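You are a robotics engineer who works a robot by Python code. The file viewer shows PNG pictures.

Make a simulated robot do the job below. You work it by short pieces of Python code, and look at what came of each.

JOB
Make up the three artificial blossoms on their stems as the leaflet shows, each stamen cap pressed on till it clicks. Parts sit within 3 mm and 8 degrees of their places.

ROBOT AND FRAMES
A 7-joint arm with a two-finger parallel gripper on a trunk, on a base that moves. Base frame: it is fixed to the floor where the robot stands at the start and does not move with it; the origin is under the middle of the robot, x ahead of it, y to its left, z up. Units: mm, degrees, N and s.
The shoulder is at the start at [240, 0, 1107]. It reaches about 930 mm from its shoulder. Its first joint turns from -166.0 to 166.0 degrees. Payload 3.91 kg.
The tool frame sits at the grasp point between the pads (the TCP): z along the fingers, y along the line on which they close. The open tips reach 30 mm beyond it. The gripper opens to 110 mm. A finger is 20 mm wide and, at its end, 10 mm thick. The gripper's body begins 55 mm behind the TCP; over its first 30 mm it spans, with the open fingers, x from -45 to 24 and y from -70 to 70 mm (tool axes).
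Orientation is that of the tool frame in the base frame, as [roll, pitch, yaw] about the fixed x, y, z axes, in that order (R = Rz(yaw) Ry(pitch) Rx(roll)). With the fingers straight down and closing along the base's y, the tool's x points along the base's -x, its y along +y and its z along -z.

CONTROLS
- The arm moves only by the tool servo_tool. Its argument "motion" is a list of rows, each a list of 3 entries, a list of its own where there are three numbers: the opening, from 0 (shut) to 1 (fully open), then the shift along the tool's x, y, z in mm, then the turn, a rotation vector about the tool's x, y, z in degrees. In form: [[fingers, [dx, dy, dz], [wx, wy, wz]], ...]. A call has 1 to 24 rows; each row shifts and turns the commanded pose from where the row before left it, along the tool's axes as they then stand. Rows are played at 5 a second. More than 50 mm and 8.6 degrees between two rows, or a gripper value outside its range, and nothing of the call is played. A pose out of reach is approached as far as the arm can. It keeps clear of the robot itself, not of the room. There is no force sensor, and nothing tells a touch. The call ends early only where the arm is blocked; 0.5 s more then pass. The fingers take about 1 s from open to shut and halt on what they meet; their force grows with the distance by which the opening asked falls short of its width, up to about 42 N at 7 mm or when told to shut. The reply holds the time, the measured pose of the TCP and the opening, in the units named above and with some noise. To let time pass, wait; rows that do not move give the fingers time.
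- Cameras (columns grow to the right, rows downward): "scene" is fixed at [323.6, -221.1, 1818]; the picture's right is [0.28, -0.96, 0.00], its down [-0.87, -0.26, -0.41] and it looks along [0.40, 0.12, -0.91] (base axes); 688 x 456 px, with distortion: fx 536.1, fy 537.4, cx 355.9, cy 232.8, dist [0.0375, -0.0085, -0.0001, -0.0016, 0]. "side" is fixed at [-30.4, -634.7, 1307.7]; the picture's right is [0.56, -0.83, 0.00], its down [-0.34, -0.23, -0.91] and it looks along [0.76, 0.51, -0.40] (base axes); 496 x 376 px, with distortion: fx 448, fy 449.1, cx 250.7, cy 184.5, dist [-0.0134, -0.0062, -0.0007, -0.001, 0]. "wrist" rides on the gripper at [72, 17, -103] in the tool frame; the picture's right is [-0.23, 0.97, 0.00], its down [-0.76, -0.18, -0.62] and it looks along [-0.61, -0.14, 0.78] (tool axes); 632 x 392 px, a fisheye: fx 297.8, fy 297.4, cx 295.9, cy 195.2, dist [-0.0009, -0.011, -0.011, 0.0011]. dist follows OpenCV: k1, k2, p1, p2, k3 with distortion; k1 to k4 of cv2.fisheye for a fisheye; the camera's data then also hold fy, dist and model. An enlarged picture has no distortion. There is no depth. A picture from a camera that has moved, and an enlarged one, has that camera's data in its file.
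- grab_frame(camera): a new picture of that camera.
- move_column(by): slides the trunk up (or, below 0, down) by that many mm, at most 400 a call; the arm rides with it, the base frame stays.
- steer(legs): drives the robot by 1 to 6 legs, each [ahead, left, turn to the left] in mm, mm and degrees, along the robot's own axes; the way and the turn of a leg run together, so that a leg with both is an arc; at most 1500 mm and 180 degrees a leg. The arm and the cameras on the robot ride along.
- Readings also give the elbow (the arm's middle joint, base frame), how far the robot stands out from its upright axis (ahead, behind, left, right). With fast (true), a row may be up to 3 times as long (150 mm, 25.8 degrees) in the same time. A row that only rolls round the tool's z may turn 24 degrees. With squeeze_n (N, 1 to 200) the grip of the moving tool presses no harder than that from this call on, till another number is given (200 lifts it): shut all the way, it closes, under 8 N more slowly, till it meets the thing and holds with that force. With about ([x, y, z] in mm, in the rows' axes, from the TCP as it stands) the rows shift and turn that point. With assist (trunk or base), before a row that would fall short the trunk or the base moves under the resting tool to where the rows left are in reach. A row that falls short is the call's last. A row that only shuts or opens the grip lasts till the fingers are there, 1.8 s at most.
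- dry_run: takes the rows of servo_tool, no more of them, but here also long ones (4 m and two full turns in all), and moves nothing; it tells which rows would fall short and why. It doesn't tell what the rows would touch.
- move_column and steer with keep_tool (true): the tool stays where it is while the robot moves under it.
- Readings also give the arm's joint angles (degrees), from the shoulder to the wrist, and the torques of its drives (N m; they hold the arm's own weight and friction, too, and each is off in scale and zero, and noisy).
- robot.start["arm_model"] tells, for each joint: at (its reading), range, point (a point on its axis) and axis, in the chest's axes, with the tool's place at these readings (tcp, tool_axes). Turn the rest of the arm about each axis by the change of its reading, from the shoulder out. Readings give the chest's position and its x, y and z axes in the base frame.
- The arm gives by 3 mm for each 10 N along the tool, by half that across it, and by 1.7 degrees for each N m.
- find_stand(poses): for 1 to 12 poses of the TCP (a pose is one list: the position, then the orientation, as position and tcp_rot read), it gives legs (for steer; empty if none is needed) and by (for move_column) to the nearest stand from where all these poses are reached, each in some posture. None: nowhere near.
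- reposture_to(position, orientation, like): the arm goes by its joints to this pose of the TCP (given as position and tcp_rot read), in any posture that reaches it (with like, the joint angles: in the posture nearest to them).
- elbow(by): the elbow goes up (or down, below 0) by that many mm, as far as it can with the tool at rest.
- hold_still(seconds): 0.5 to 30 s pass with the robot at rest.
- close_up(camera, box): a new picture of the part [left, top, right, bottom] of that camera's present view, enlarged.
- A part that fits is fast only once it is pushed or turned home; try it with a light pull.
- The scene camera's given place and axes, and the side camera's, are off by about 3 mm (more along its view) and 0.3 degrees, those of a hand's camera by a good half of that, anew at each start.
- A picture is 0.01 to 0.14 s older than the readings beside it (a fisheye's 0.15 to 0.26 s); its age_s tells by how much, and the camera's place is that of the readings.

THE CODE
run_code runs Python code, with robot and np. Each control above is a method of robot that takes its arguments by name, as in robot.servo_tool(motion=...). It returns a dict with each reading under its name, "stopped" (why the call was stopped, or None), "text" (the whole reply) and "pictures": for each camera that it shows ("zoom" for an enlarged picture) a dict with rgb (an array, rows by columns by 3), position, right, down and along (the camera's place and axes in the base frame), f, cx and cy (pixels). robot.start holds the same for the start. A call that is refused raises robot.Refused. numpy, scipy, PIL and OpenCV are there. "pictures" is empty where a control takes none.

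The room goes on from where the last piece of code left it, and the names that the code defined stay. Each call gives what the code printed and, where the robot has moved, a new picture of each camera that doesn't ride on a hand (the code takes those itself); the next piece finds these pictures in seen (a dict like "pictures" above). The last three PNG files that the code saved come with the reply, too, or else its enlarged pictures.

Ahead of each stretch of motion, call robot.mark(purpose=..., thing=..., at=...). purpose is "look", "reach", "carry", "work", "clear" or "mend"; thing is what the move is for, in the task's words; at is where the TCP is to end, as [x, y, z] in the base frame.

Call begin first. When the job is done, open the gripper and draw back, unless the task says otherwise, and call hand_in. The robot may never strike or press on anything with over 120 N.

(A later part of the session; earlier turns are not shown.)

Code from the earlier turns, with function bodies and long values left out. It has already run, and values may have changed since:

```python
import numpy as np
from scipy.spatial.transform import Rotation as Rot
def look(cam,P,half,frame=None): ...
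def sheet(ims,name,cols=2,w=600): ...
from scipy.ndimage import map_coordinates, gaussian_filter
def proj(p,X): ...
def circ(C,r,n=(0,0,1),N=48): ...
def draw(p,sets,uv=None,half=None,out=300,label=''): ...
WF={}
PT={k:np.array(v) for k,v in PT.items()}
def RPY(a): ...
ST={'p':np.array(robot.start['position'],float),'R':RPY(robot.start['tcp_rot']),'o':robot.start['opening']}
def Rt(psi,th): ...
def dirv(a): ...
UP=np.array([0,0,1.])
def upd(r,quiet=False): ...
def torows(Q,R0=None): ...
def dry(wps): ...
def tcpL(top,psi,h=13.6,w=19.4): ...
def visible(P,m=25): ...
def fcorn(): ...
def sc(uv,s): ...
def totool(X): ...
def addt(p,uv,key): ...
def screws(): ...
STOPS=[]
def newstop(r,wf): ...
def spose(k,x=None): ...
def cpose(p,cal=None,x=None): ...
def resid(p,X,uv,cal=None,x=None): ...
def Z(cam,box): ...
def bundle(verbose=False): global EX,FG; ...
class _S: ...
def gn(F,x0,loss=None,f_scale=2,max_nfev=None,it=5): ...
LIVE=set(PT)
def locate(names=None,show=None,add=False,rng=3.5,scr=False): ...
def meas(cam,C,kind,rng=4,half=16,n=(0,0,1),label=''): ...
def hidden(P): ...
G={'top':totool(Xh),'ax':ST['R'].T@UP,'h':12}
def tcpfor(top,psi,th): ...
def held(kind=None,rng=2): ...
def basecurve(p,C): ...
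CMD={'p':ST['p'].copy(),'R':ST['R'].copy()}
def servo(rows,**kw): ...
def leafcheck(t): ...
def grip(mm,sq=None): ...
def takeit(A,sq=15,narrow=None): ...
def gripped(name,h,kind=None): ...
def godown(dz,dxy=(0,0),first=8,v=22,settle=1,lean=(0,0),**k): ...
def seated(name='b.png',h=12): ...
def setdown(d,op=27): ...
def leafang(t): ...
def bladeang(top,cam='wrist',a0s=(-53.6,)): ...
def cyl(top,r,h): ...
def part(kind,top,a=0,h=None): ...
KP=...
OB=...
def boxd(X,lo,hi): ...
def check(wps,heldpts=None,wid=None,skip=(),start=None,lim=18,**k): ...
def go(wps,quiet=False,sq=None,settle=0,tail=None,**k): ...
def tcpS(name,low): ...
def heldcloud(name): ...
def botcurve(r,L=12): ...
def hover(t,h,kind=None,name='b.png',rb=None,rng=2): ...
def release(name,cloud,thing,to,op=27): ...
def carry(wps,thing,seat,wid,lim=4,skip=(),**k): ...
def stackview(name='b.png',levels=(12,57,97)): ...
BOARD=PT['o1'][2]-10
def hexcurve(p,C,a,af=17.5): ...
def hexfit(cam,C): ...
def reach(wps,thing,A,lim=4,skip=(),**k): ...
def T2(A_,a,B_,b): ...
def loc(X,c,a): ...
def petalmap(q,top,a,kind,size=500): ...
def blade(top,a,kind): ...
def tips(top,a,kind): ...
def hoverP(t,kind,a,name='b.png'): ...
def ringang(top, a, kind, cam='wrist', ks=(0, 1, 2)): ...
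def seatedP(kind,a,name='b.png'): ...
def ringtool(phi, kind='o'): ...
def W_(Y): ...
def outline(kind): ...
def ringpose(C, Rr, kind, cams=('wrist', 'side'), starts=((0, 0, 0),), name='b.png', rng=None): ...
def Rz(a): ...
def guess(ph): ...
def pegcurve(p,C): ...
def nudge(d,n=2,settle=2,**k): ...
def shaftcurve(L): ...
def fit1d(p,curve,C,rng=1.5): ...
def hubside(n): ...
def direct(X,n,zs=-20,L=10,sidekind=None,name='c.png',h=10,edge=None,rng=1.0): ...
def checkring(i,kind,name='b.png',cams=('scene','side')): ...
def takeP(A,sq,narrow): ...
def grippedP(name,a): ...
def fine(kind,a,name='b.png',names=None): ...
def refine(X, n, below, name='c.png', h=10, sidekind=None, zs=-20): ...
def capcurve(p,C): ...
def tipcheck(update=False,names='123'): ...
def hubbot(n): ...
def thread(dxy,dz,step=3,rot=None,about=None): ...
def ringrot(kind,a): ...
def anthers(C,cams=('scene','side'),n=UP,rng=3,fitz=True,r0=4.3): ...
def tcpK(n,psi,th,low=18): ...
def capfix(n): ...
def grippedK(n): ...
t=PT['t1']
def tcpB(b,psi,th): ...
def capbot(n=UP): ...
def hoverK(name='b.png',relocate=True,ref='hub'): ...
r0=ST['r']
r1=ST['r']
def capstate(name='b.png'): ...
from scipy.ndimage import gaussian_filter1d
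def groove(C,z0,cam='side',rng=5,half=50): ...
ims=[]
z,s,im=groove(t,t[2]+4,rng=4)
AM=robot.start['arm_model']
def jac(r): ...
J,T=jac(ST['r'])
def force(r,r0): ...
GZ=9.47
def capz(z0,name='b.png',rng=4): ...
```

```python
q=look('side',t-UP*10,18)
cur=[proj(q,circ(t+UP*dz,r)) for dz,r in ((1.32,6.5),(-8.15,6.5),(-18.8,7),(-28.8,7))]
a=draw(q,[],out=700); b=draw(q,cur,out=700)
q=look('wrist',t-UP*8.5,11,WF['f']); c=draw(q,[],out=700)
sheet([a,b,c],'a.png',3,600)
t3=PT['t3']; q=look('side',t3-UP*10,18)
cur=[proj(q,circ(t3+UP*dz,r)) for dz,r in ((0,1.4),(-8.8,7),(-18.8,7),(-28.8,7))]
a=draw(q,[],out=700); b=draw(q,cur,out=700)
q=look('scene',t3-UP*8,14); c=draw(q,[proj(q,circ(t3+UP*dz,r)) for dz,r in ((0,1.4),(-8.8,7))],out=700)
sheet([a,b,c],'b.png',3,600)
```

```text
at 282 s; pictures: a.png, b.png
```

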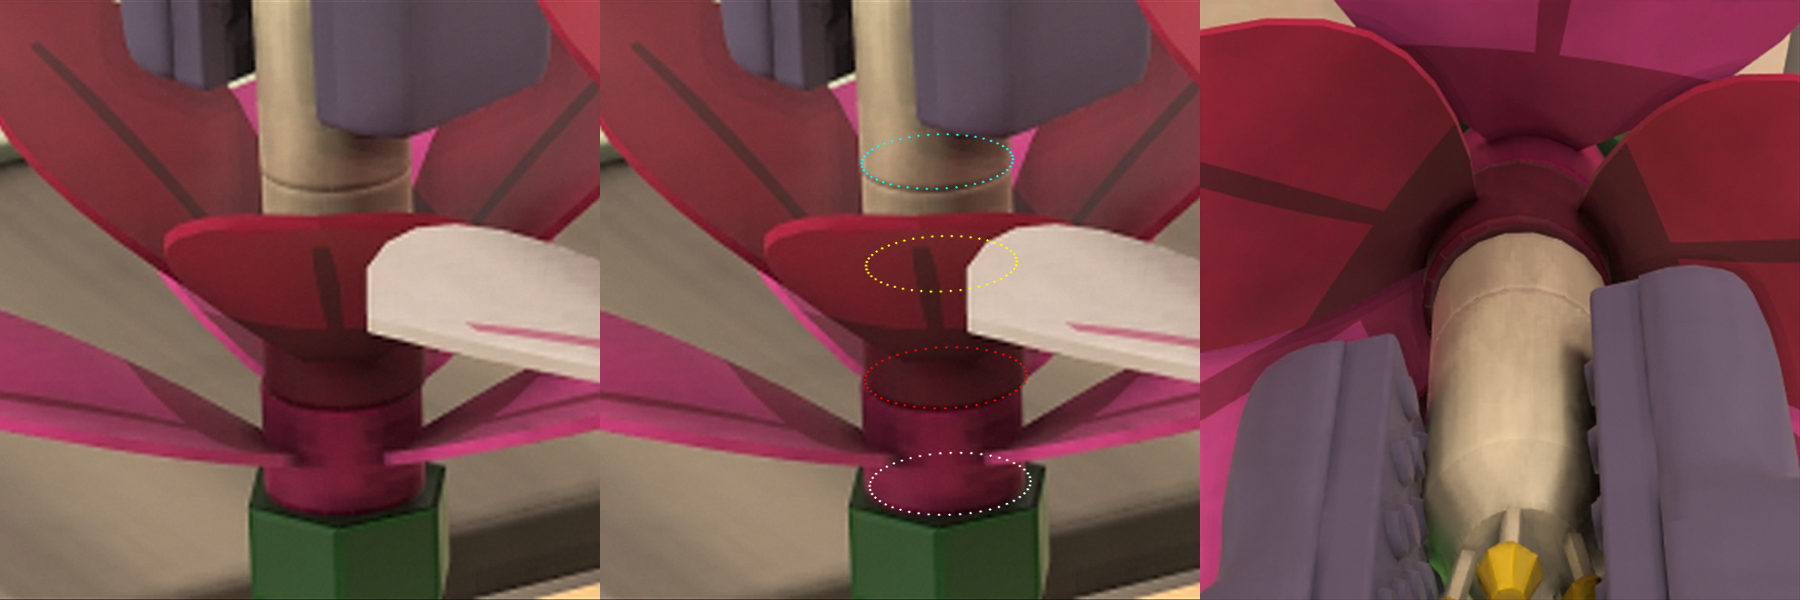

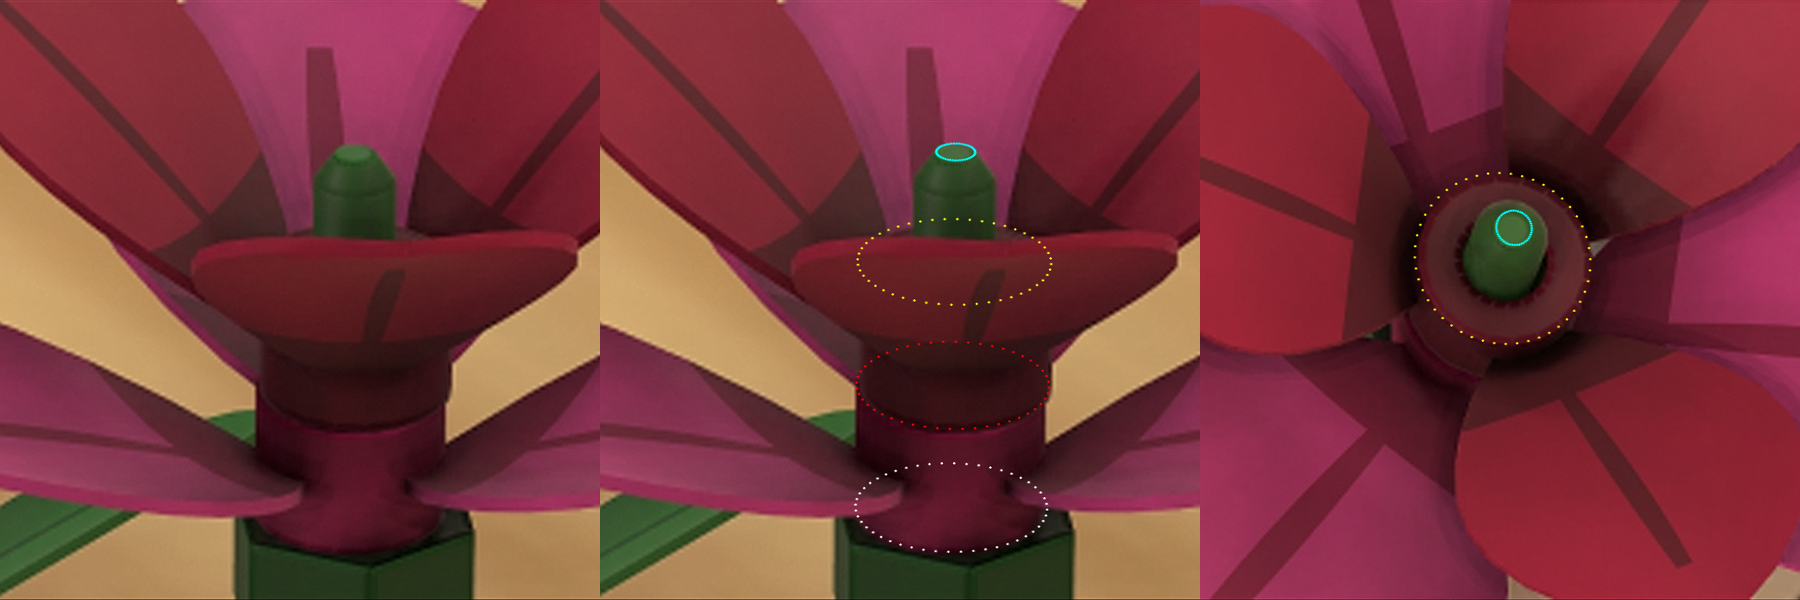

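```python
nudge([0,0,9.5],n=2,settle=1)
nudge([0,0,4.0],n=2,settle=2,squeeze_n=3)
capz(-7,rng=5)
locate(['t2','t3']); print(ST['p']-CMD['p'])
```

```text
t 282.9 p [666.5, -60.7, 998.2] rot [-179.7, 0.0, 176.1] open 11.2 stopped None 
   q [-50.8, 97.9, 79.8, 116.0, 78.3, 95.4, 117.4] tq [-0.68, 15.08, -7.86, -1.95, -0.05, 0.57, -0.04]
t 283.9 p [667.4, -60.3, 1001.4] rot [179.9, -0.1, 176.6] open 12.3 stopped None 
   q [-50.7, 98.3, 79.5, 115.9, 77.9, 95.8, 116.8] tq [0.25, 15.91, -8.04, -2.26, -0.07, 0.33, -0.06]
   cap bottom - tip -3.9 score 8.8 cmd z 1002.23 read z 1001.4 force (array([ 2.98, -2.21,  1.51]), np.float64(2.7212783745059377))
   located [ 665.83  -62.05 1002.54] x [-0.41 -0.98  0.79 -0.05  0.02 -0.01] rot [0.05 0.07 0.27] {'t2': 0.01}
[2.44 0.23 0.31]
at 284 s; pictures: scene, side, b.png
```

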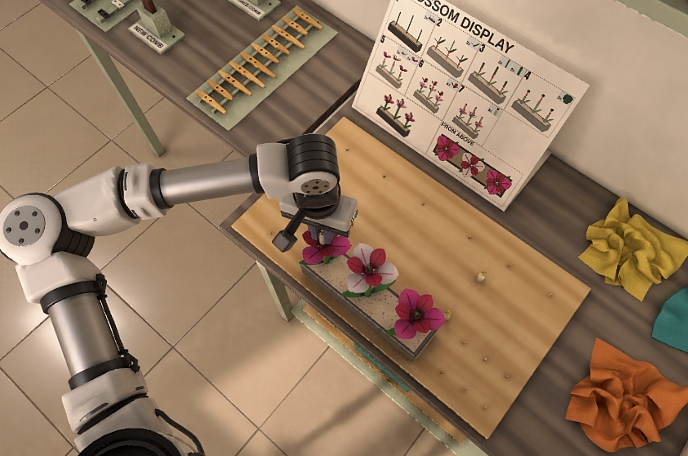

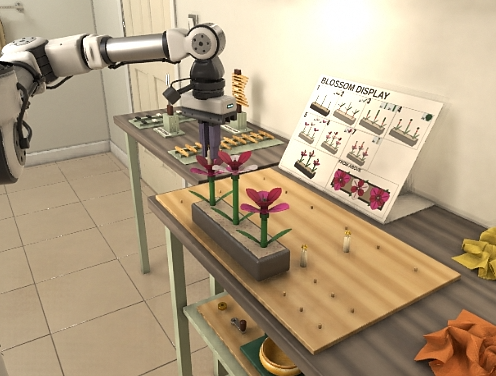

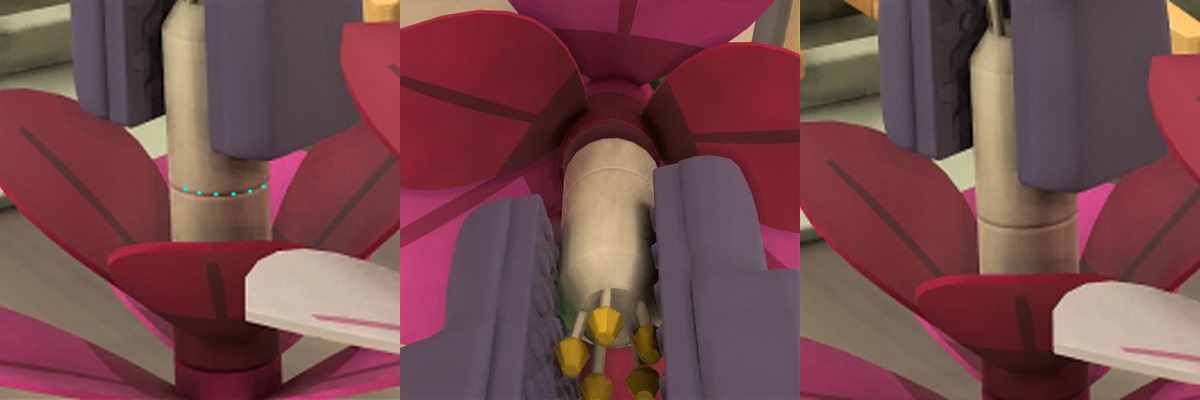

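```python
robot.mark(purpose='work',thing='stamen cap',at=np.round(ST['p']+[0,0,6.5],1).tolist())
nudge([0,0,6.5],n=2,settle=2,squeeze_n=200)
B2=hoverK(relocate=True,ref='hub')
z,s,im=groove(t,B2[2]+GZ,rng=2); print(z-GZ-t[2],s)
```

```text
t 284.8 p [665.2, -59.6, 1008.4] rot [179.9, -0.1, 176.7] open 11.4 stopped None 
   q [-50.9, 98.7, 78.8, 115.7, 77.2, 96.3, 117.0] tq [0.05, 15.73, -8.51, -1.98, -0.17, 0.08, -0.04]
   located [ 665.33  -60.   1008.65] x [-0.12 -0.33  0.09  0.01 -0.02  0.04] rot [0.1  0.02 0.3 ] {'t2': 0.01, 't3': 0.01}
   ref shift [ 0.78 -0.35  0.  ] bottom model [-0.19  1.93  2.43] seen [-0.28  1.92  2.21] [0.26, 0.26] anthers off axis [ 0.14 -0.29] heading 30.0 aim err [ 0.28  1.69 -0.39]
2.2566352745126323 4.30775373469767
at 285 s; pictures: scene, side, b.png
```

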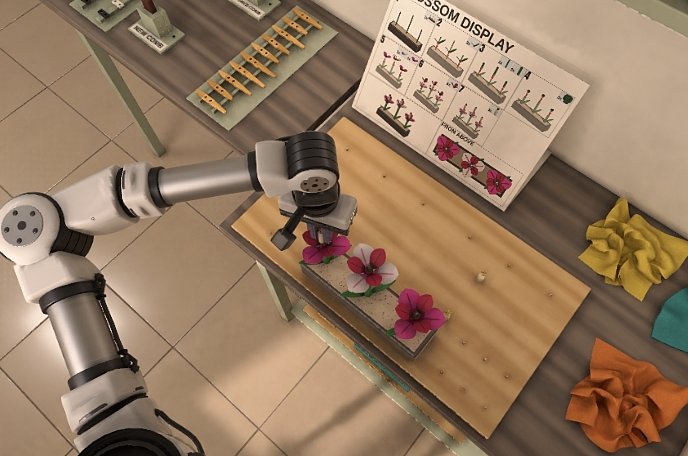

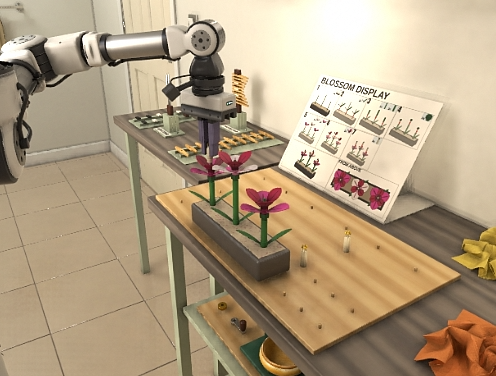

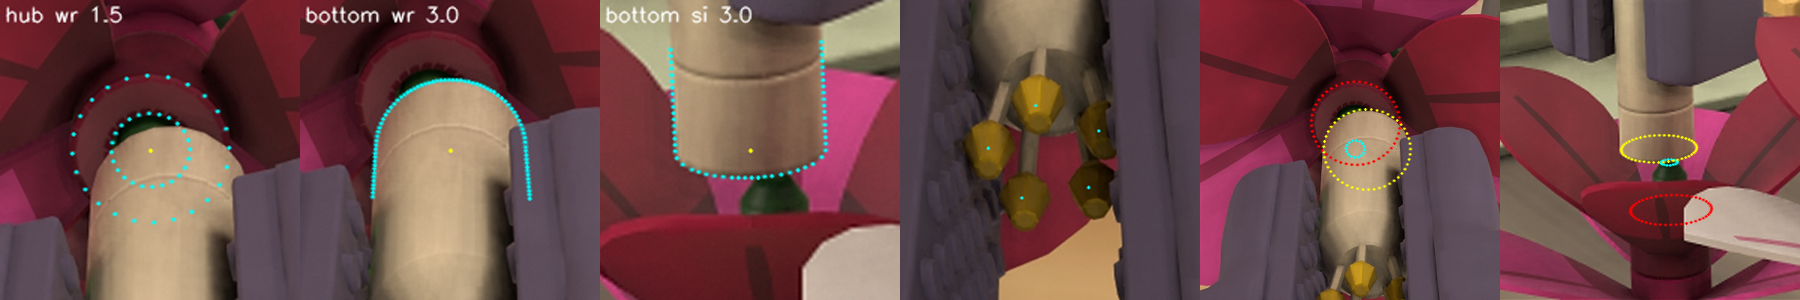

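```python
robot.mark(purpose='work',thing='stamen cap',at=np.round(ST['p']+[0.3,-1.9,-10.4],1).tolist())
thread([0.3,-1.2],9.5,step=2.7)
r1=ST['r']
capz(-6.5,rng=4)
locate(['t2','t3']); print(ST['p']-CMD['p'], ST['p']+ST['R']@G['bot']-t)
```

```text
t 286.0 p [664.8, -62.1, 999.9] rot [-180.0, 0.1, 176.7] open 11.4 stopped None 
   q [-50.8, 98.1, 79.7, 116.2, 78.3, 95.5, 116.6] tq [0.05, 15.29, -7.58, -1.14, -0.29, 0.32, -0.05]
   cap bottom - tip -7.0 score 8.1 cmd z 999.23 read z 999.9 force (array([0., 0., 0.]), np.float64(0.0))
   located [ 665.54  -62.3  1000.41] x [ 0.51 -0.54  0.9  -0.05  0.02  0.05] rot [-0.04 -0.08  0.31] {'t2': 0.01}
[1.85 1.18 1.18] [-0.77 -0.13 -6.03]
at 286 s; pictures: scene, side, b.png
```

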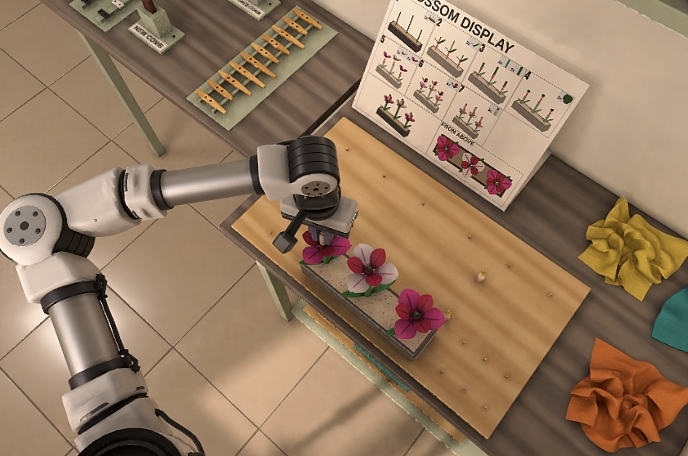

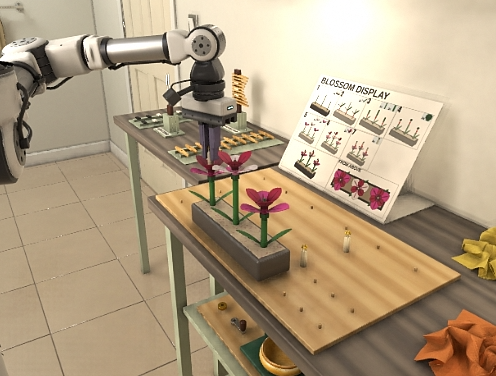

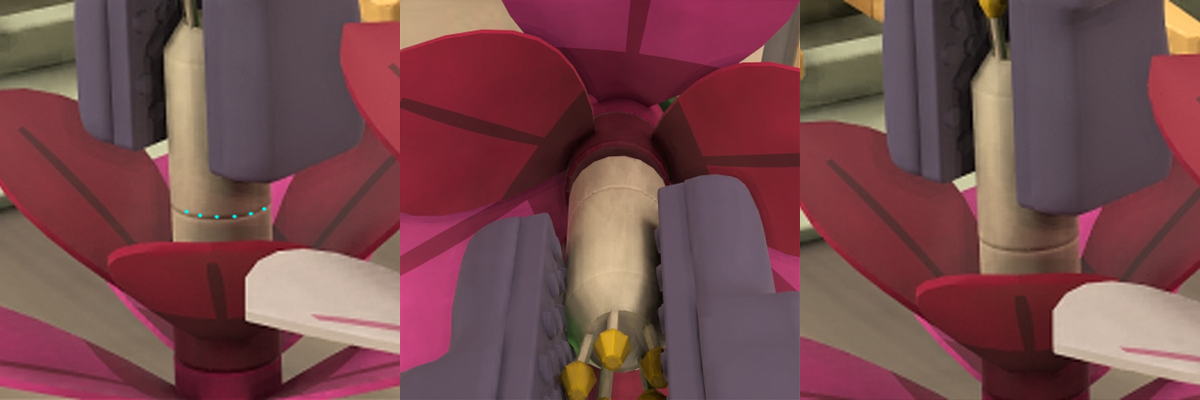

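```python
nudge([0,0,-16.5],n=5,settle=2)
capz(-8.5,rng=3)
```

```text
t 287.4 p [664.1, -62.0, 998.7] rot [179.8, 0.6, 176.7] open 11.3 stopped None 
   q [-50.5, 98.0, 80.2, 116.2, 79.0, 95.2, 116.4] tq [2.71, 6.55, 4.21, 1.99, -1.31, -0.53, -0.02]
   cap bottom - tip -8.25 score 10.2 cmd z 982.73 read z 998.7 force (array([ -0.79,  -6.1 , -34.76]), np.float64(-34.42015750740687))
at 287 s; pictures: scene, side, b.png
```

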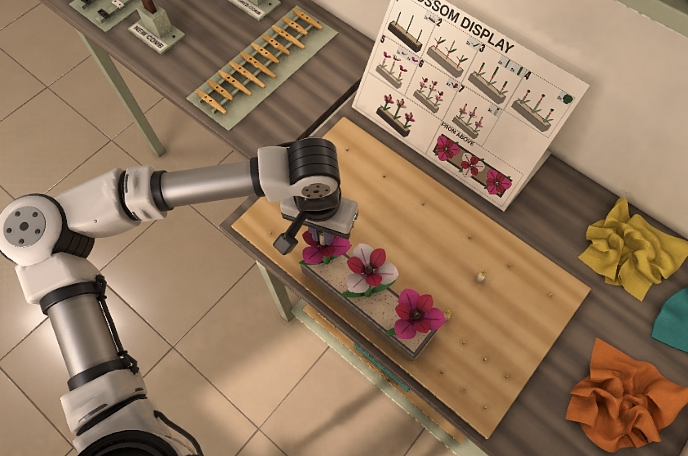

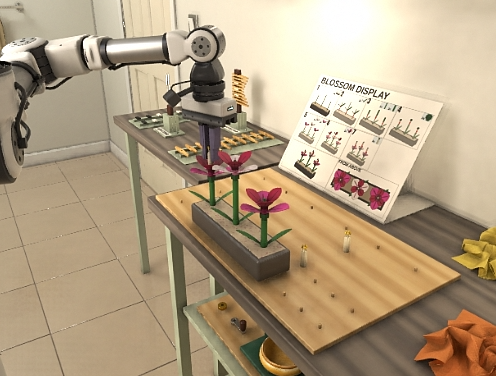

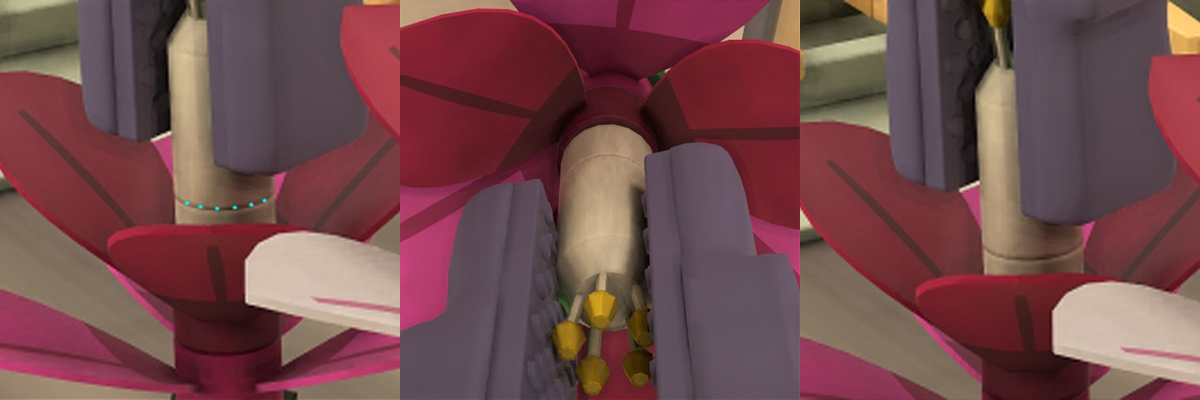

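```python
nudge([0,0,15.0],n=3,settle=1)
print(force(ST['r'],r1))
r=servo([[0,[0,0,0],[0,0,0]]]*2+[[0,(CMD['R'].T@[0,0,2.0]).tolist(),[0,0,0]]]*2+[[0,[0,0,0],[0,0,0]]]*2,squeeze_n=2); upd(r)
capz(-7,rng=5)
```

```text
t 288.3 p [664.6, -61.9, 998.7] rot [179.9, 0.0, 176.6] open 11.3 stopped None 
   q [-50.6, 98.1, 79.9, 116.0, 78.3, 95.5, 116.7] tq [0.06, 13.95, -6.8, -1.21, -0.05, -0.1, -0.03]
(array([ 1.64, -0.91, -3.73]), np.float64(-3.0845381369771143))
t 289.6 p [664.5, -61.9, 998.7] rot [180.0, -0.1, 176.5] open 12.5 stopped None 
   q [-50.6, 98.0, 79.9, 116.0, 78.2, 95.5, 116.9] tq [0.21, 17.04, -10.44, -2.33, -0.11, -0.02, -0.02]
   cap bottom - tip -8.1 score 10.4 cmd z 1001.73 read z 998.7 force (array([ 2.21, -0.69,  7.28]), np.float64(8.092445583915758))
at 290 s; pictures: scene, side, b.png
```

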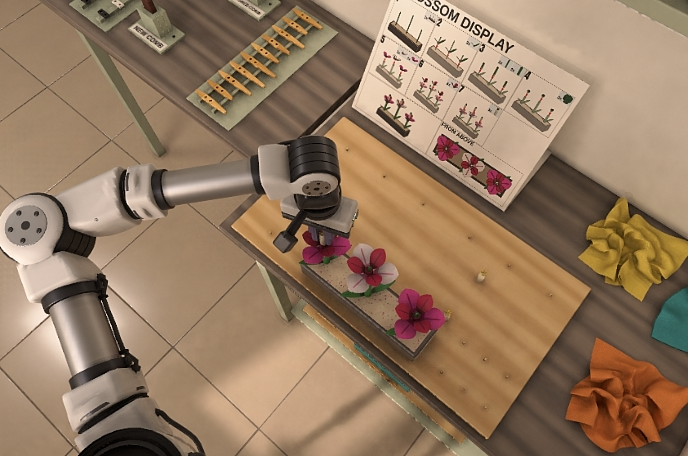

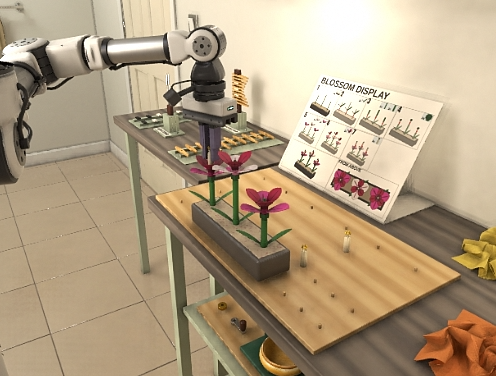

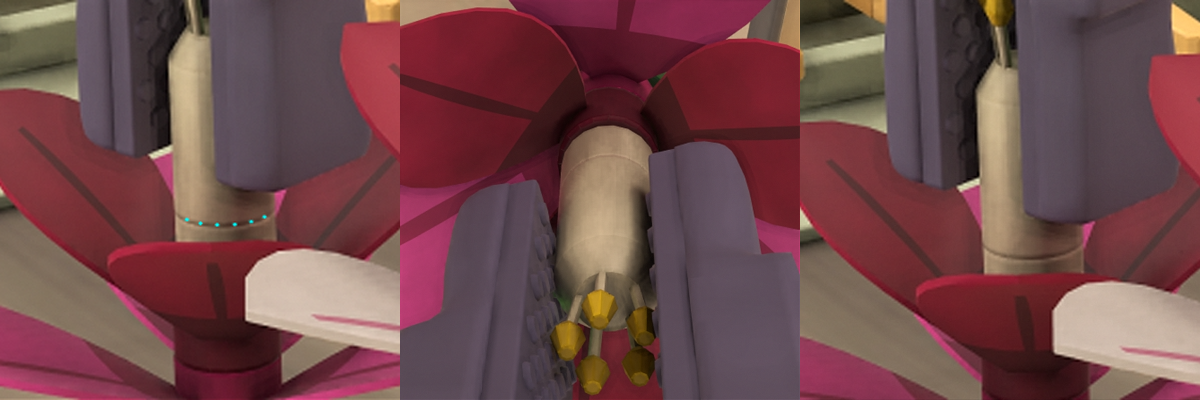

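```python
print(list(OB), {k:np.round(v,1) for k,v in KP.items()}, LIVE)
print(ST['p'],CMD['p'],ST['psi'])
print(tcpK('k3',130,-17))
```

```text
['planter', 't1', 'l1', 't2', 'l2', 'k2', 't3', 'l3', 'k3', 'leaflet', 's1', 's3', 's2', 'c1', 'c2', 'c3', 'o2', 'o1', 'o3', 'i1', 'i2', 'i3'] {'k1': array([846.6, -56. , 809.9]), 'k2': array([ 728.9, -356.8,  809.9]), 'k3': array([ 633.4, -308.2,  809.9])} {'t3', 't2', 't1'}
[664.5 -61.9 998.7] [ 663.68  -63.48 1001.73] -3.646979520167612
[ 637.95 -313.58  856.57]
at 290 s; pictures: none, as the robot has not moved
```

```python
OB['k1']=cyl(t+UP*(45-8.15),6.5,45)
ST['p']=ST['p']+[0.8,-0.3,0]
A=tcpK('k3',130,-17)
p0=ST['p']
wps=[(np.r_[p0[:2],1062],-3.65,0,21,25),([690,-200,1075],60,-6,26,70),(A+[28,-33,150],125,-17,26,60),(A+[0,0,60],130,-17,26,30),(A+UP*12,130,-17,26,0)]
check(wps,start=(p0,ST['psi'],0,21),lim=25)
dry(wps)
for ps,th in [(130,-17),(120,-17),(140,-17),(130,-12),(130,-22),(110,-15),(150,-15),(90,0),(60,0),(160,0)]:
    A_=tcpK('k3',ps,th); print(ps,th,end=''); check([(A_,ps,th,26,0)],start=(A_+UP*12,ps,th,26),skip=('k3',),lim=25)
```

```text
near: {('planter', 'fin'): (14.5, 0.95), ('t1', 'fin'): (11.7, 0.0), ('l3', 'fin'): (21.1, 0.9), ('k3', 'fin'): (6.9, 1.0), ('o2', 'body'): (16.0, 0.95), ('o1', 'fin'): (22.4, 0.0), ('i1', 'fin'): (5.0, 0.0), ('k1', 'fin'): (3.8, 0.0)}
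every row is in reach
130 -17   near: {('planter', 'fin'): (18.5, 0.0), ('o2', 'body'): (19.9, 0.0)}
120 -17   near: {('planter', 'fin'): (15.0, 0.0), ('o2', 'body'): (16.3, 0.0)}
140 -17   near: {('planter', 'fin'): (21.2, 0.0), ('o2', 'body'): (21.6, 0.0)}
130 -12   near: {('planter', 'fin'): (17.9, 0.0), ('l3', 'body'): (23.7, 1.0), ('o2', 'body'): (11.7, 0.0), ('i2', 'body'): (24.1, 1.0)}
130 -22   near: {('planter', 'fin'): (18.9, 0.0)}
110 -15   near: {('planter', 'fin'): (11.1, 0.0), ('l3', 'fin'): (23.4, 0.0), ('l3', 'body'): (24.9, 1.0), ('o2', 'body'): (9.6, 0.0)}
150 -15   near: {('planter', 'fin'): (23.3, 0.0), ('o2', 'body'): (18.6, 0.0), ('i2', 'body'): (23.2, 0.0)}
90 0   near: {('planter', 'fin'): (0.4, 1.0), ('t3', 'body'): (10.4, 1.0), ('l3', 'fin'): (5.6, 1.0), ('l3', 'body'): (17.2, 1.0), ('s1', 'body'): (22.7, 0.62), ('c3', 'body'): (20.3, 1.0), ('o2', 'body'): (0.0, 0.0), ('i2', 'body'): (0.0, 0.0)}
60 0   near: {('planter', 'fin'): (1.4, 0.5), ('t3', 'body'): (10.5, 1.0), ('l3', 'fin'): (0.0, 0.0), ('l3', 'body'): (17.2, 1.0), ('s1', 'body'): (6.9, 1.0), ('c3', 'body'): (4.6, 1.0), ('o2', 'body'): (0.0, 0.0), ('i2', 'body'): (0.0, 0.0)}
160 0   near: {('planter', 'fin'): (18.4, 0.38), ('t3', 'body'): (17.0, 1.0), ('l3', 'fin'): (13.6, 0.0), ('l3', 'body'): (17.2, 1.0), ('s1', 'body'): (19.8, 1.0), ('c3', 'body'): (17.6, 0.0), ('o2', 'body'): (0.0, 0.0), ('i2', 'body'): (0.0, 0.0)}
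at 290 s; pictures: scene, side
```

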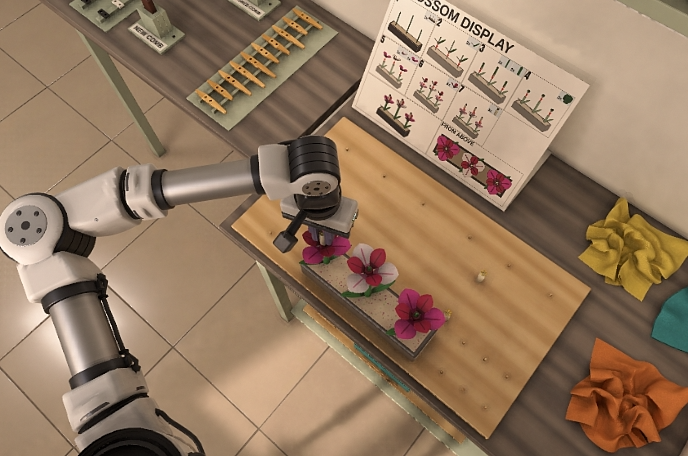

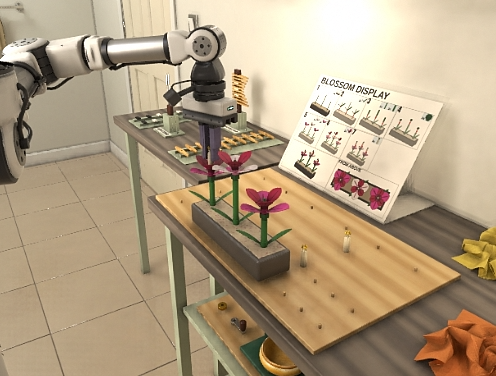

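```python
psi,th=135,-15
A=tcpK('k3',psi,th); p0=ST['p'].copy()
ax=-Rt(psi,th)[:,2]
wps=[(np.r_[p0[:2],1062],-3.65,0,21,25),([690,-200,1075],60,-6,26,70),(A+[32,-36,150],psi-5,th,26,60),(A+ax*60,psi,th,26,30),(A+ax*12,psi,th,26,0)]
res=check(wps,start=(p0+UP*3,ST['psi'],0,21),lim=25)
Ap=tcpB(PT['t3']-UP*8.15,90,th) if False else PT['t3']+UP*(-8.15+18+30*np.cos(np.radians(th)))+dirv(90)*24*np.sin(np.radians(th))
check([(Ap,90,th,21,0)],start=(Ap+UP*30,90,th,21),lim=25)
assert min(v[0] for k,v in res.items() if k[0]!='k1')>4
release('k1',OB['k1'],'stamen cap',np.r_[p0[:2],1062],op=21)
ST['p']=ST['p']+UP*3
reach(wps,'stamen cap',A,lim=3,sq=200)
c_,a=capfix('k3')
```

```text
near: {('planter', 'fin'): (22.8, 0.96), ('t1', 'fin'): (14.2, 0.0), ('k3', 'fin'): (7.0, 1.0), ('o2', 'body'): (20.9, 0.96), ('i1', 'fin'): (7.4, 0.0), ('k1', 'fin'): (3.8, 0.0)}
   near: {('t3', 'fin'): (11.6, 1.0), ('o2', 'fin'): (23.2, 1.0), ('i2', 'fin'): (3.4, 1.0)}
t 291.1 p [666.4, -62.1, 1000.3] rot [180.0, -0.1, 176.5] open 20.1 stopped None 
   q [-50.6, 98.2, 79.7, 115.9, 78.0, 95.6, 117.0] tq [0.25, 15.74, -8.48, -1.88, -0.15, 0.03, -0.03]
   near: {('t1', 'fin'): (14.2, 0.0), ('k3', 'fin'): (7.0, 1.0), ('i1', 'fin'): (7.4, 0.0), ('k1', 'fin'): (3.8, 0.0)}
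t 296.5 p [646.5, -320.9, 896.8] rot [179.9, 14.7, -45.1] open 25.2 stopped None 
   q [-2.3, 104.2, 107.2, 87.1, 65.7, 86.2, -33.9] tq [0.56, 19.48, -8.4, -2.82, -0.29, 0.33, 0.01]
t 297.5 p [640.7, -313.7, 867.7] rot [179.9, 14.7, -45.2] open 25.2 stopped None 
   q [-2.9, 102.4, 109.0, 89.1, 67.7, 83.6, -34.9] tq [0.22, 19.72, -8.3, -2.27, -0.28, 0.21, 0.0]
   rows 29 aim [ 640.03 -314.79  868.45] read err [ 0.67  1.09 -0.75]
   located [ 640.33 -313.79  868.38] x [0. 0. 0. 0. 0. 0.] rot [-0.16 -0.06 -0.21] {}
   aim err [ 0.3   1.   -0.07] true-cmd [ 1.91  2.27 -0.09]
   wrist sees [0.01 0.67 0.  ] 3.6298603753108365 0.126 fixed [-0.29  0.27  0.66] 3.8307168701840197 0.204
at 298 s; pictures: scene, side, a.png
```

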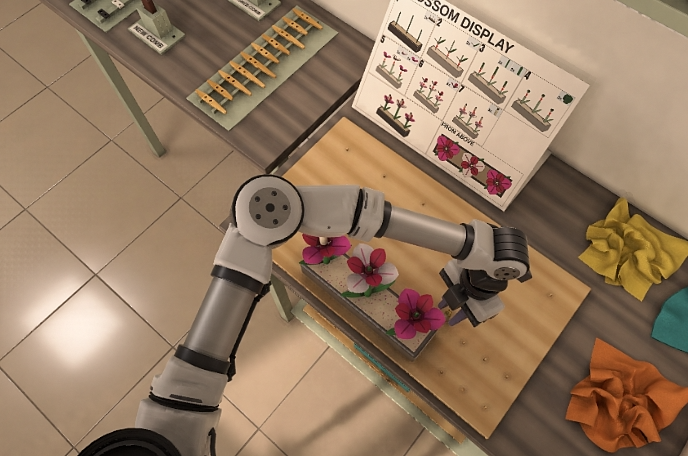

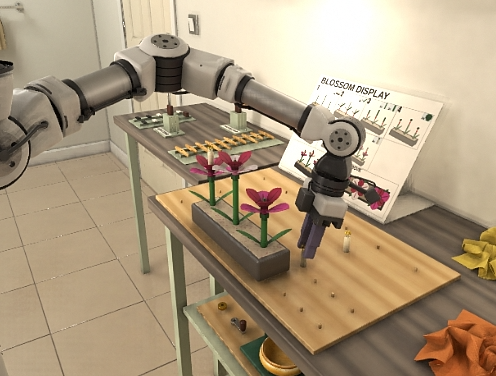

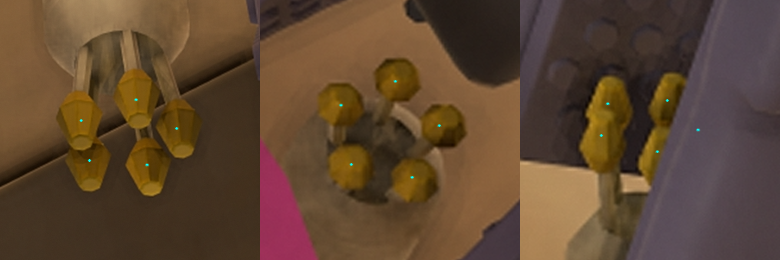

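```python
A2=A+np.r_[(c_-KP['k3'])[:2],0]
takeit(A2,sq=12,narrow=20); grippedK('k3'); HP=heldcloud('k3'); OB.pop('k3')
print(G)
pp=30.4-G['yaw']; pp=pp+72*np.round((90-pp)/72); print(pp)
t=PT['t3']
H=tcpB(t+UP*7,pp,th); p0=ST['p'].copy(); ax=-ST['R'][:,2]
wps=[(p0+UP*8+ax*20,psi,th,0,15),(p0+[22,-26,110],psi-12,th,0,60),(np.r_[p0[:2]+[5,-5],H[2]+28],pp+10,th,0,45),(H+UP*25,pp,th,0,22),(H,pp,th,0,0)]
check(wps,HP,12,lim=25); dry(wps); print(H)
```

```text
t 299.1 p [638.3, -311.7, 857.0] rot [179.8, 14.7, -45.2] open 12.3 stopped None 
   q [-3.0, 101.5, 109.8, 89.6, 68.5, 82.5, -35.2] tq [0.04, 19.4, -8.06, -2.02, -0.25, 0.23, -0.01]
   located [ 638.08 -312.11  856.5 ] x [0. 0. 0. 0. 0. 0.] rot [-0.25 -0.   -0.18] {}
   anthers [-5.58 -0.22  5.78] 2.901491684135145 bottom [ 5.25 -0.07 46.82] lean [0.29 0.24]
{'top': array([-5.58, -0.22,  5.78]), 'ax': array([-0.26,  0.  , -0.97]), 'h': 10, 'R': array([[-0.02,  1.  ,  0.01],
       [ 1.  ,  0.02,  0.03],
       [ 0.03,  0.01, -1.  ]]), 'bot': array([ 5.25, -0.07, 46.82]), 'yaw': np.float64(-132.09850831586485)}
90.49850831586485
   near: {('planter', 'fin'): (21.3, 0.16), ('t3', 'held'): (7.4, 1.0), ('t3', 'fin'): (23.3, 1.0), ('o2', 'body'): (19.5, 0.16), ('i2', 'held'): (13.2, 1.0), ('i2', 'fin'): (17.9, 1.0)}
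every row is in reach
[ 582.73 -255.83 1013.22]
at 299 s; pictures: scene, side, a.png
```

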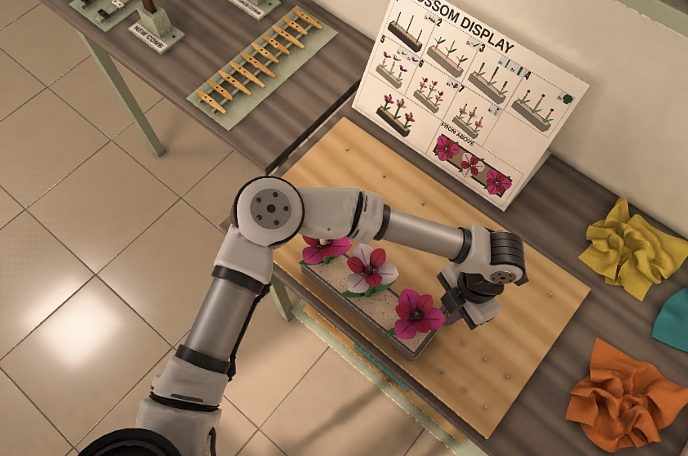

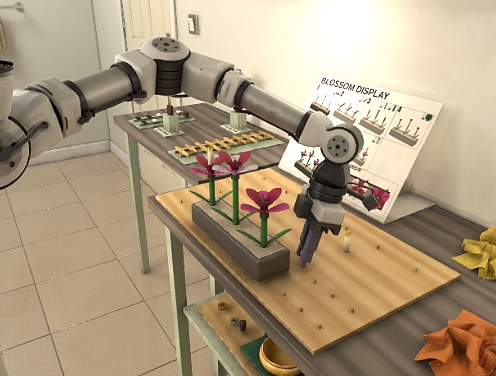

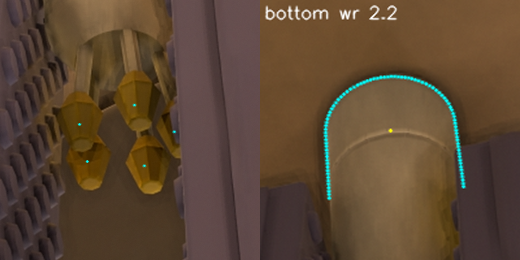

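```python
carry(wps,'stamen cap',H-UP*15.15,12,sq=200)
B2=hoverK(relocate=True,ref='hub')
z,s,im=groove(t,B2[2]+GZ,rng=2); print(z-GZ-t[2],s)
```

```text
near: {('t3', 'held'): (7.4, 1.0), ('i2', 'held'): (13.2, 1.0), ('i2', 'fin'): (17.9, 1.0)}
t 302.0 p [581.8, -256.1, 1013.2] rot [180.0, 15.2, -89.7] open 11.7 stopped None 
   q [-14.7, 112.6, 89.9, 109.4, 67.6, 97.9, -3.7] tq [0.02, 15.59, -8.03, -3.31, -0.17, 0.27, -0.02]
   rows 14 aim [ 582.73 -255.83 1013.22] read err [-0.93 -0.27 -0.02]
   located [ 581.69 -256.17 1013.39] x [0. 0. 0. 0. 0. 0.] rot [ 0.2  -0.   -0.24] {}
   ref shift [0.55 0.09 0.  ] bottom model [-0.45 -0.08  7.19] seen [-0.63 -1.59  8.25] [0.07, 0.07] anthers off axis [ 0.05 -0.14] heading 32.0 aim err [-0.48 -0.24  0.17]
7.3478149610307355 6.581851584249961
at 302 s; pictures: scene, side, b.png
```

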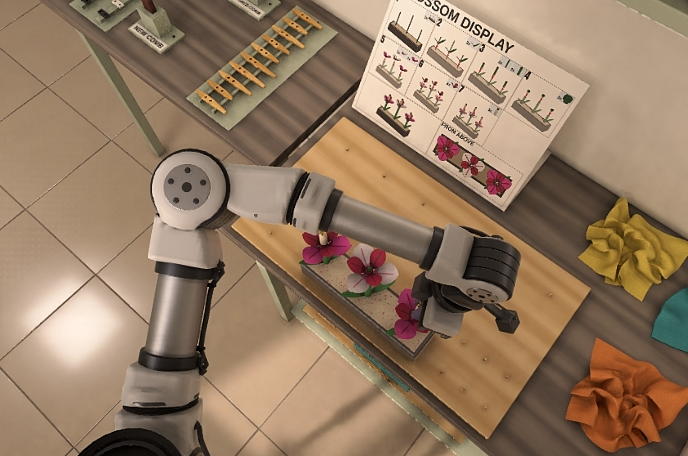

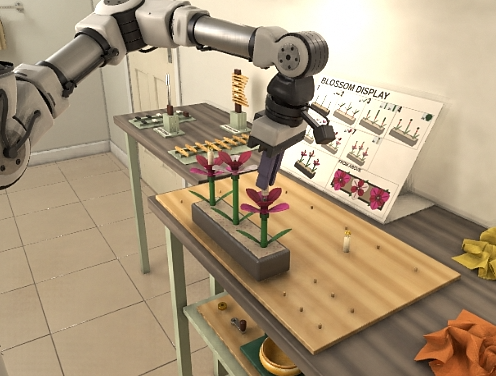

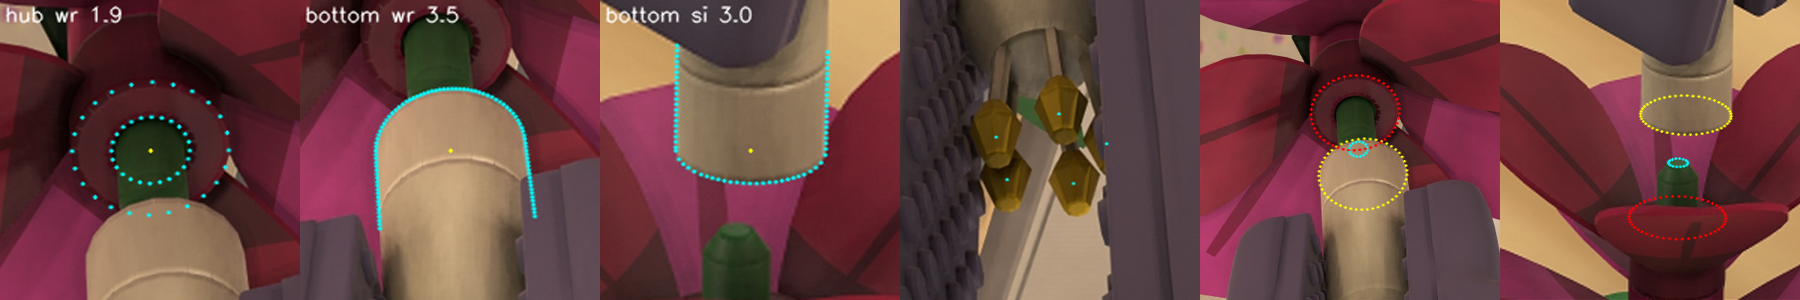

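```python
robot.mark(purpose='work',thing='stamen cap',at=np.round(ST['p']+[0.6,1.55,-16.2],1).tolist())
thread([0.6,1.55],14.6,step=3.3)
r1=ST['r']
zc=capz(-6.5,rng=4)
```

```text
t 303.3 p [583.2, -256.1, 998.5] rot [-179.9, 15.2, -89.6] open 11.7 stopped None 
   q [-14.6, 111.6, 91.3, 110.1, 69.0, 96.7, -4.2] tq [0.78, 14.96, -7.17, -2.65, -0.08, -0.03, -0.04]
   cap bottom - tip -7.4 score 9.4 cmd z 999.09 read z 998.5 force (array([0., 0., 0.]), np.float64(0.0))
at 303 s; pictures: scene, side, b.png
```

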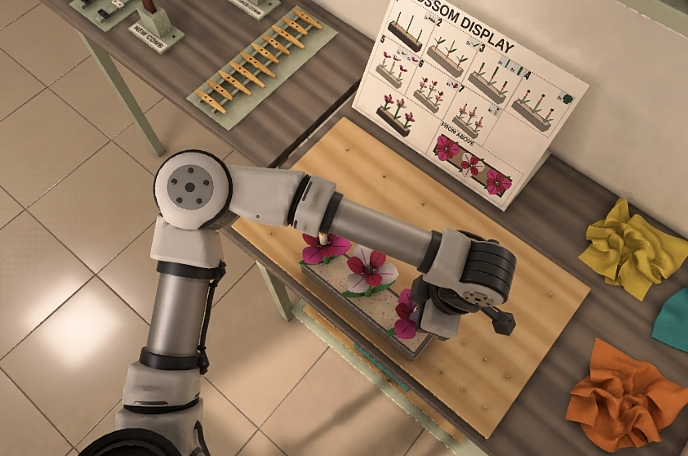

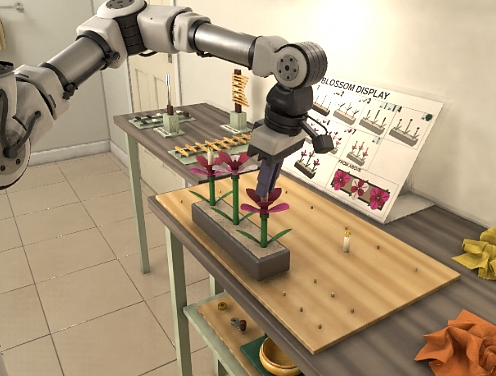

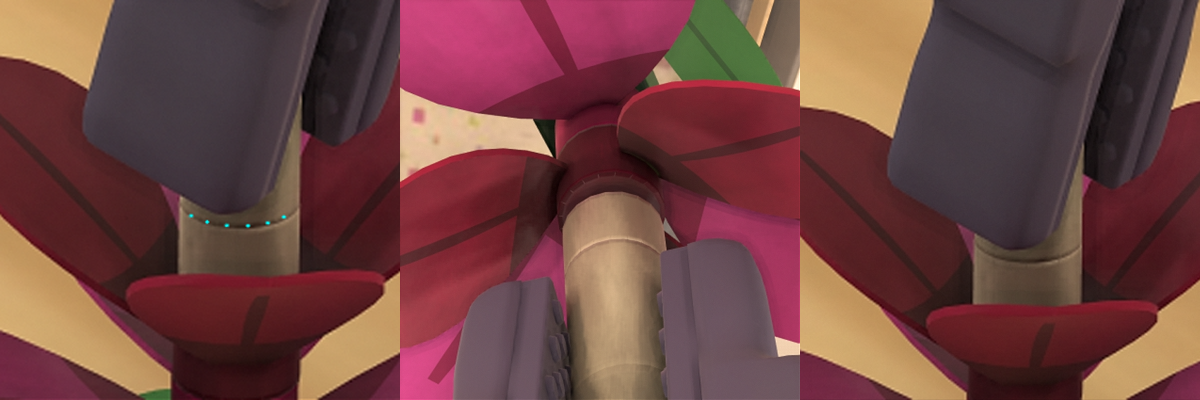

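```python
nudge([0,0.75,-9.5],n=3,settle=1); F,_=force(ST['r'],r1); print(F)
assert np.hypot(*F[:2])<7
corr=np.clip(-F[:2]*0.12,-.6,.6)
nudge([corr[0],0.55+corr[1],-7],n=2,settle=2)
zc=capz(-8.2,rng=3)
```

```text
t 304.2 p [583.4, -255.1, 998.0] rot [-179.7, 15.3, -89.5] open 11.7 stopped None 
   q [-14.4, 111.4, 91.7, 110.0, 69.4, 96.7, -4.2] tq [1.67, 9.52, -2.08, -0.75, -0.32, -1.55, 0.01]
[ -0.65  -2.49 -18.85]
t 305.1 p [583.1, -255.1, 997.9] rot [-179.2, 15.4, -89.4] open 11.7 stopped None 
   q [-14.3, 111.5, 91.7, 110.2, 69.6, 96.6, -4.4] tq [2.3, 5.08, 1.73, 1.99, -1.1, -2.53, -0.03]
   cap bottom - tip -8.35 score 9.0 cmd z 982.59 read z 997.9 force (array([ -4.39,  -2.41, -32.87]), np.float64(-33.070880985459254))
at 305 s; pictures: scene, side, b.png
```

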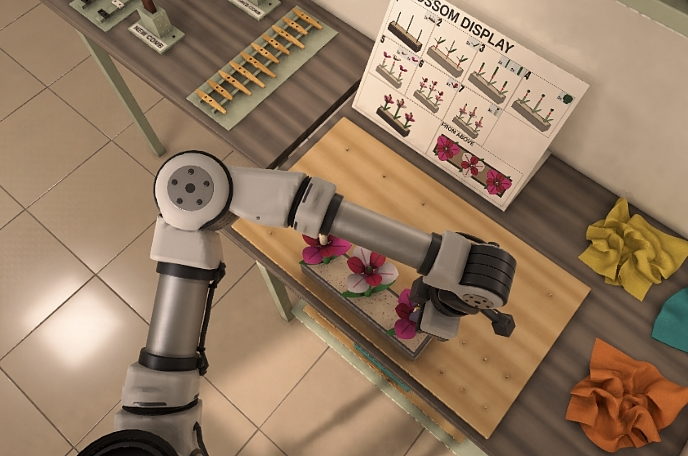

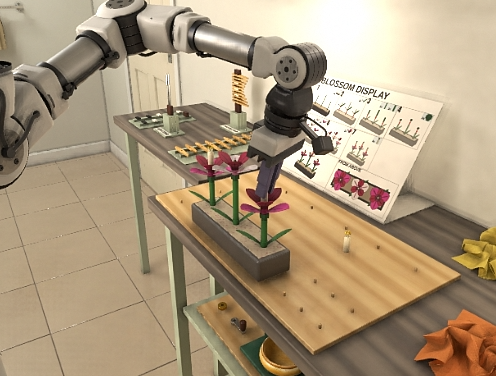

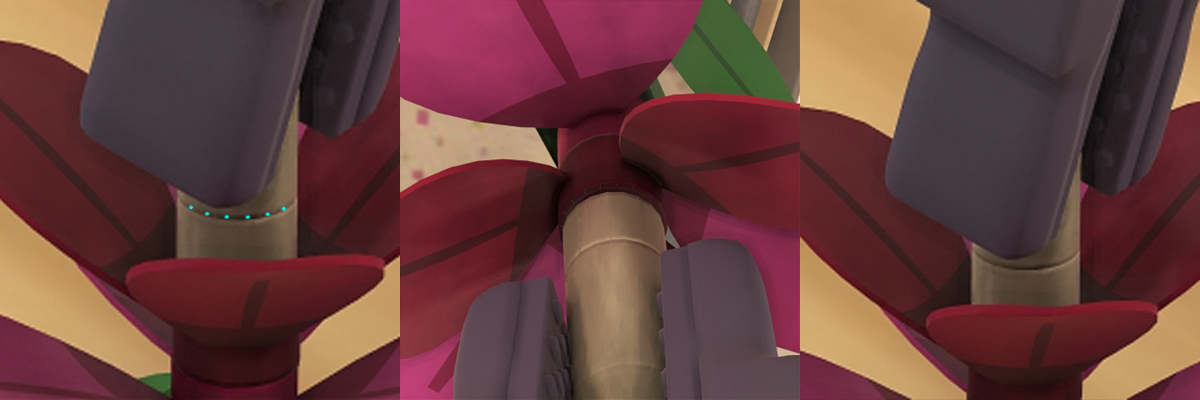

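```python
def row(d): return [0,(CMD['R'].T@np.array(d,float)).tolist(),[0,0,0]]
Z=row([0,0,0])
back=np.array([-corr[0],-1.3-corr[1],16.8])
upd(servo([row([0,0.1,-1.5]),Z,Z]+[row(back/3)]*3+[Z])); print(force(ST['r'],r1))
upd(servo([Z,Z]+[row([0,0,2.0])]*2+[Z,Z],squeeze_n=2))
zc=capz(-7,rng=5)
```

```text
t 306.6 p [583.8, -254.9, 998.0] rot [179.9, 15.1, -89.7] open 11.7 stopped None 
   q [-14.7, 111.5, 91.4, 110.1, 68.9, 96.6, -3.9] tq [-0.19, 15.01, -7.36, -3.25, 0.5, 0.19, -0.07]
(array([2.15, 0.65, 0.54]), np.float64(0.8032719774526947))
t 307.9 p [583.1, -254.3, 1000.3] rot [179.8, 15.0, -89.7] open 12.2 stopped None 
   q [-14.9, 111.7, 91.0, 110.0, 68.6, 96.8, -3.8] tq [0.66, 16.0, -7.78, -3.22, -0.21, 0.4, 0.03]
Traceback (most recent call last):
  File "code130", line 6, in <module>
    zc=capz(-7,rng=5)
  File "code115", line 3, in capz
    z,s,im=groove(t,t[2]+z0+GZ,rng=rng)
           ~~~~~~^^^^^^^^^^^^^^^^^^^^^^
  File "code114", line 3, in groove
    q=look(cam,np.r_[C[:2],z0],14); R_,o=cpose(q); a0=np.degrees(np.arctan2(*(o-C)[1::-1])); g=q['rgb'].astype(float).mean(2)
  File "code12", line 13, in look
    return Z(cam,[max(0,uv[0]-w),max(0,uv[1]-h),min(W,uv[0]+w),min(Hh,uv[1]+h)])
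TypeError: 'list' object is not callable
at 308 s; pictures: scene, side
```

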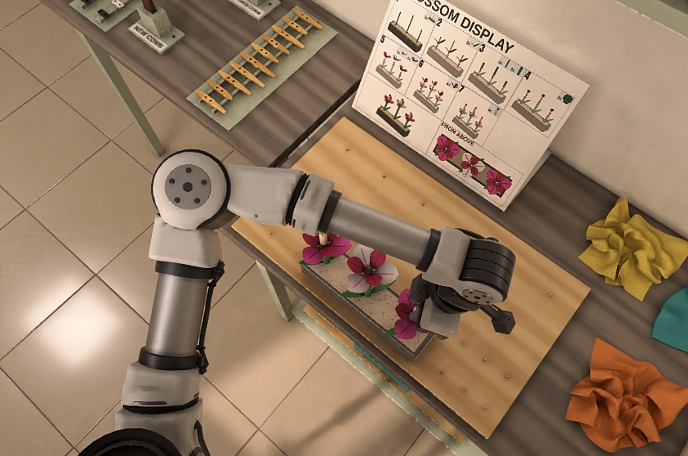

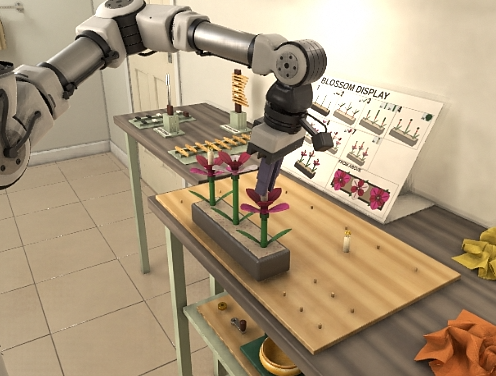

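```python
def Z(cam,box): 
    p=robot.close_up(camera=cam,box=[int(round(b)) for b in box])['pictures']['zoom']; p['cam']=cam; p['stop']=len(STOPS)-1; return p
locate([])
zc=capz(-7,rng=5)
```

```text
located [ 583.19 -255.08 1000.66] x [0. 0. 0. 0. 0. 0.] rot [ 0.02  0.22 -0.14] {}
   cap bottom - tip -4.1 score 8.4 cmd z 1001.89 read z 1000.3 force (array([0.33, 0.66, 3.18]), np.float64(3.032969644820411))
at 308 s; pictures: b.png
```

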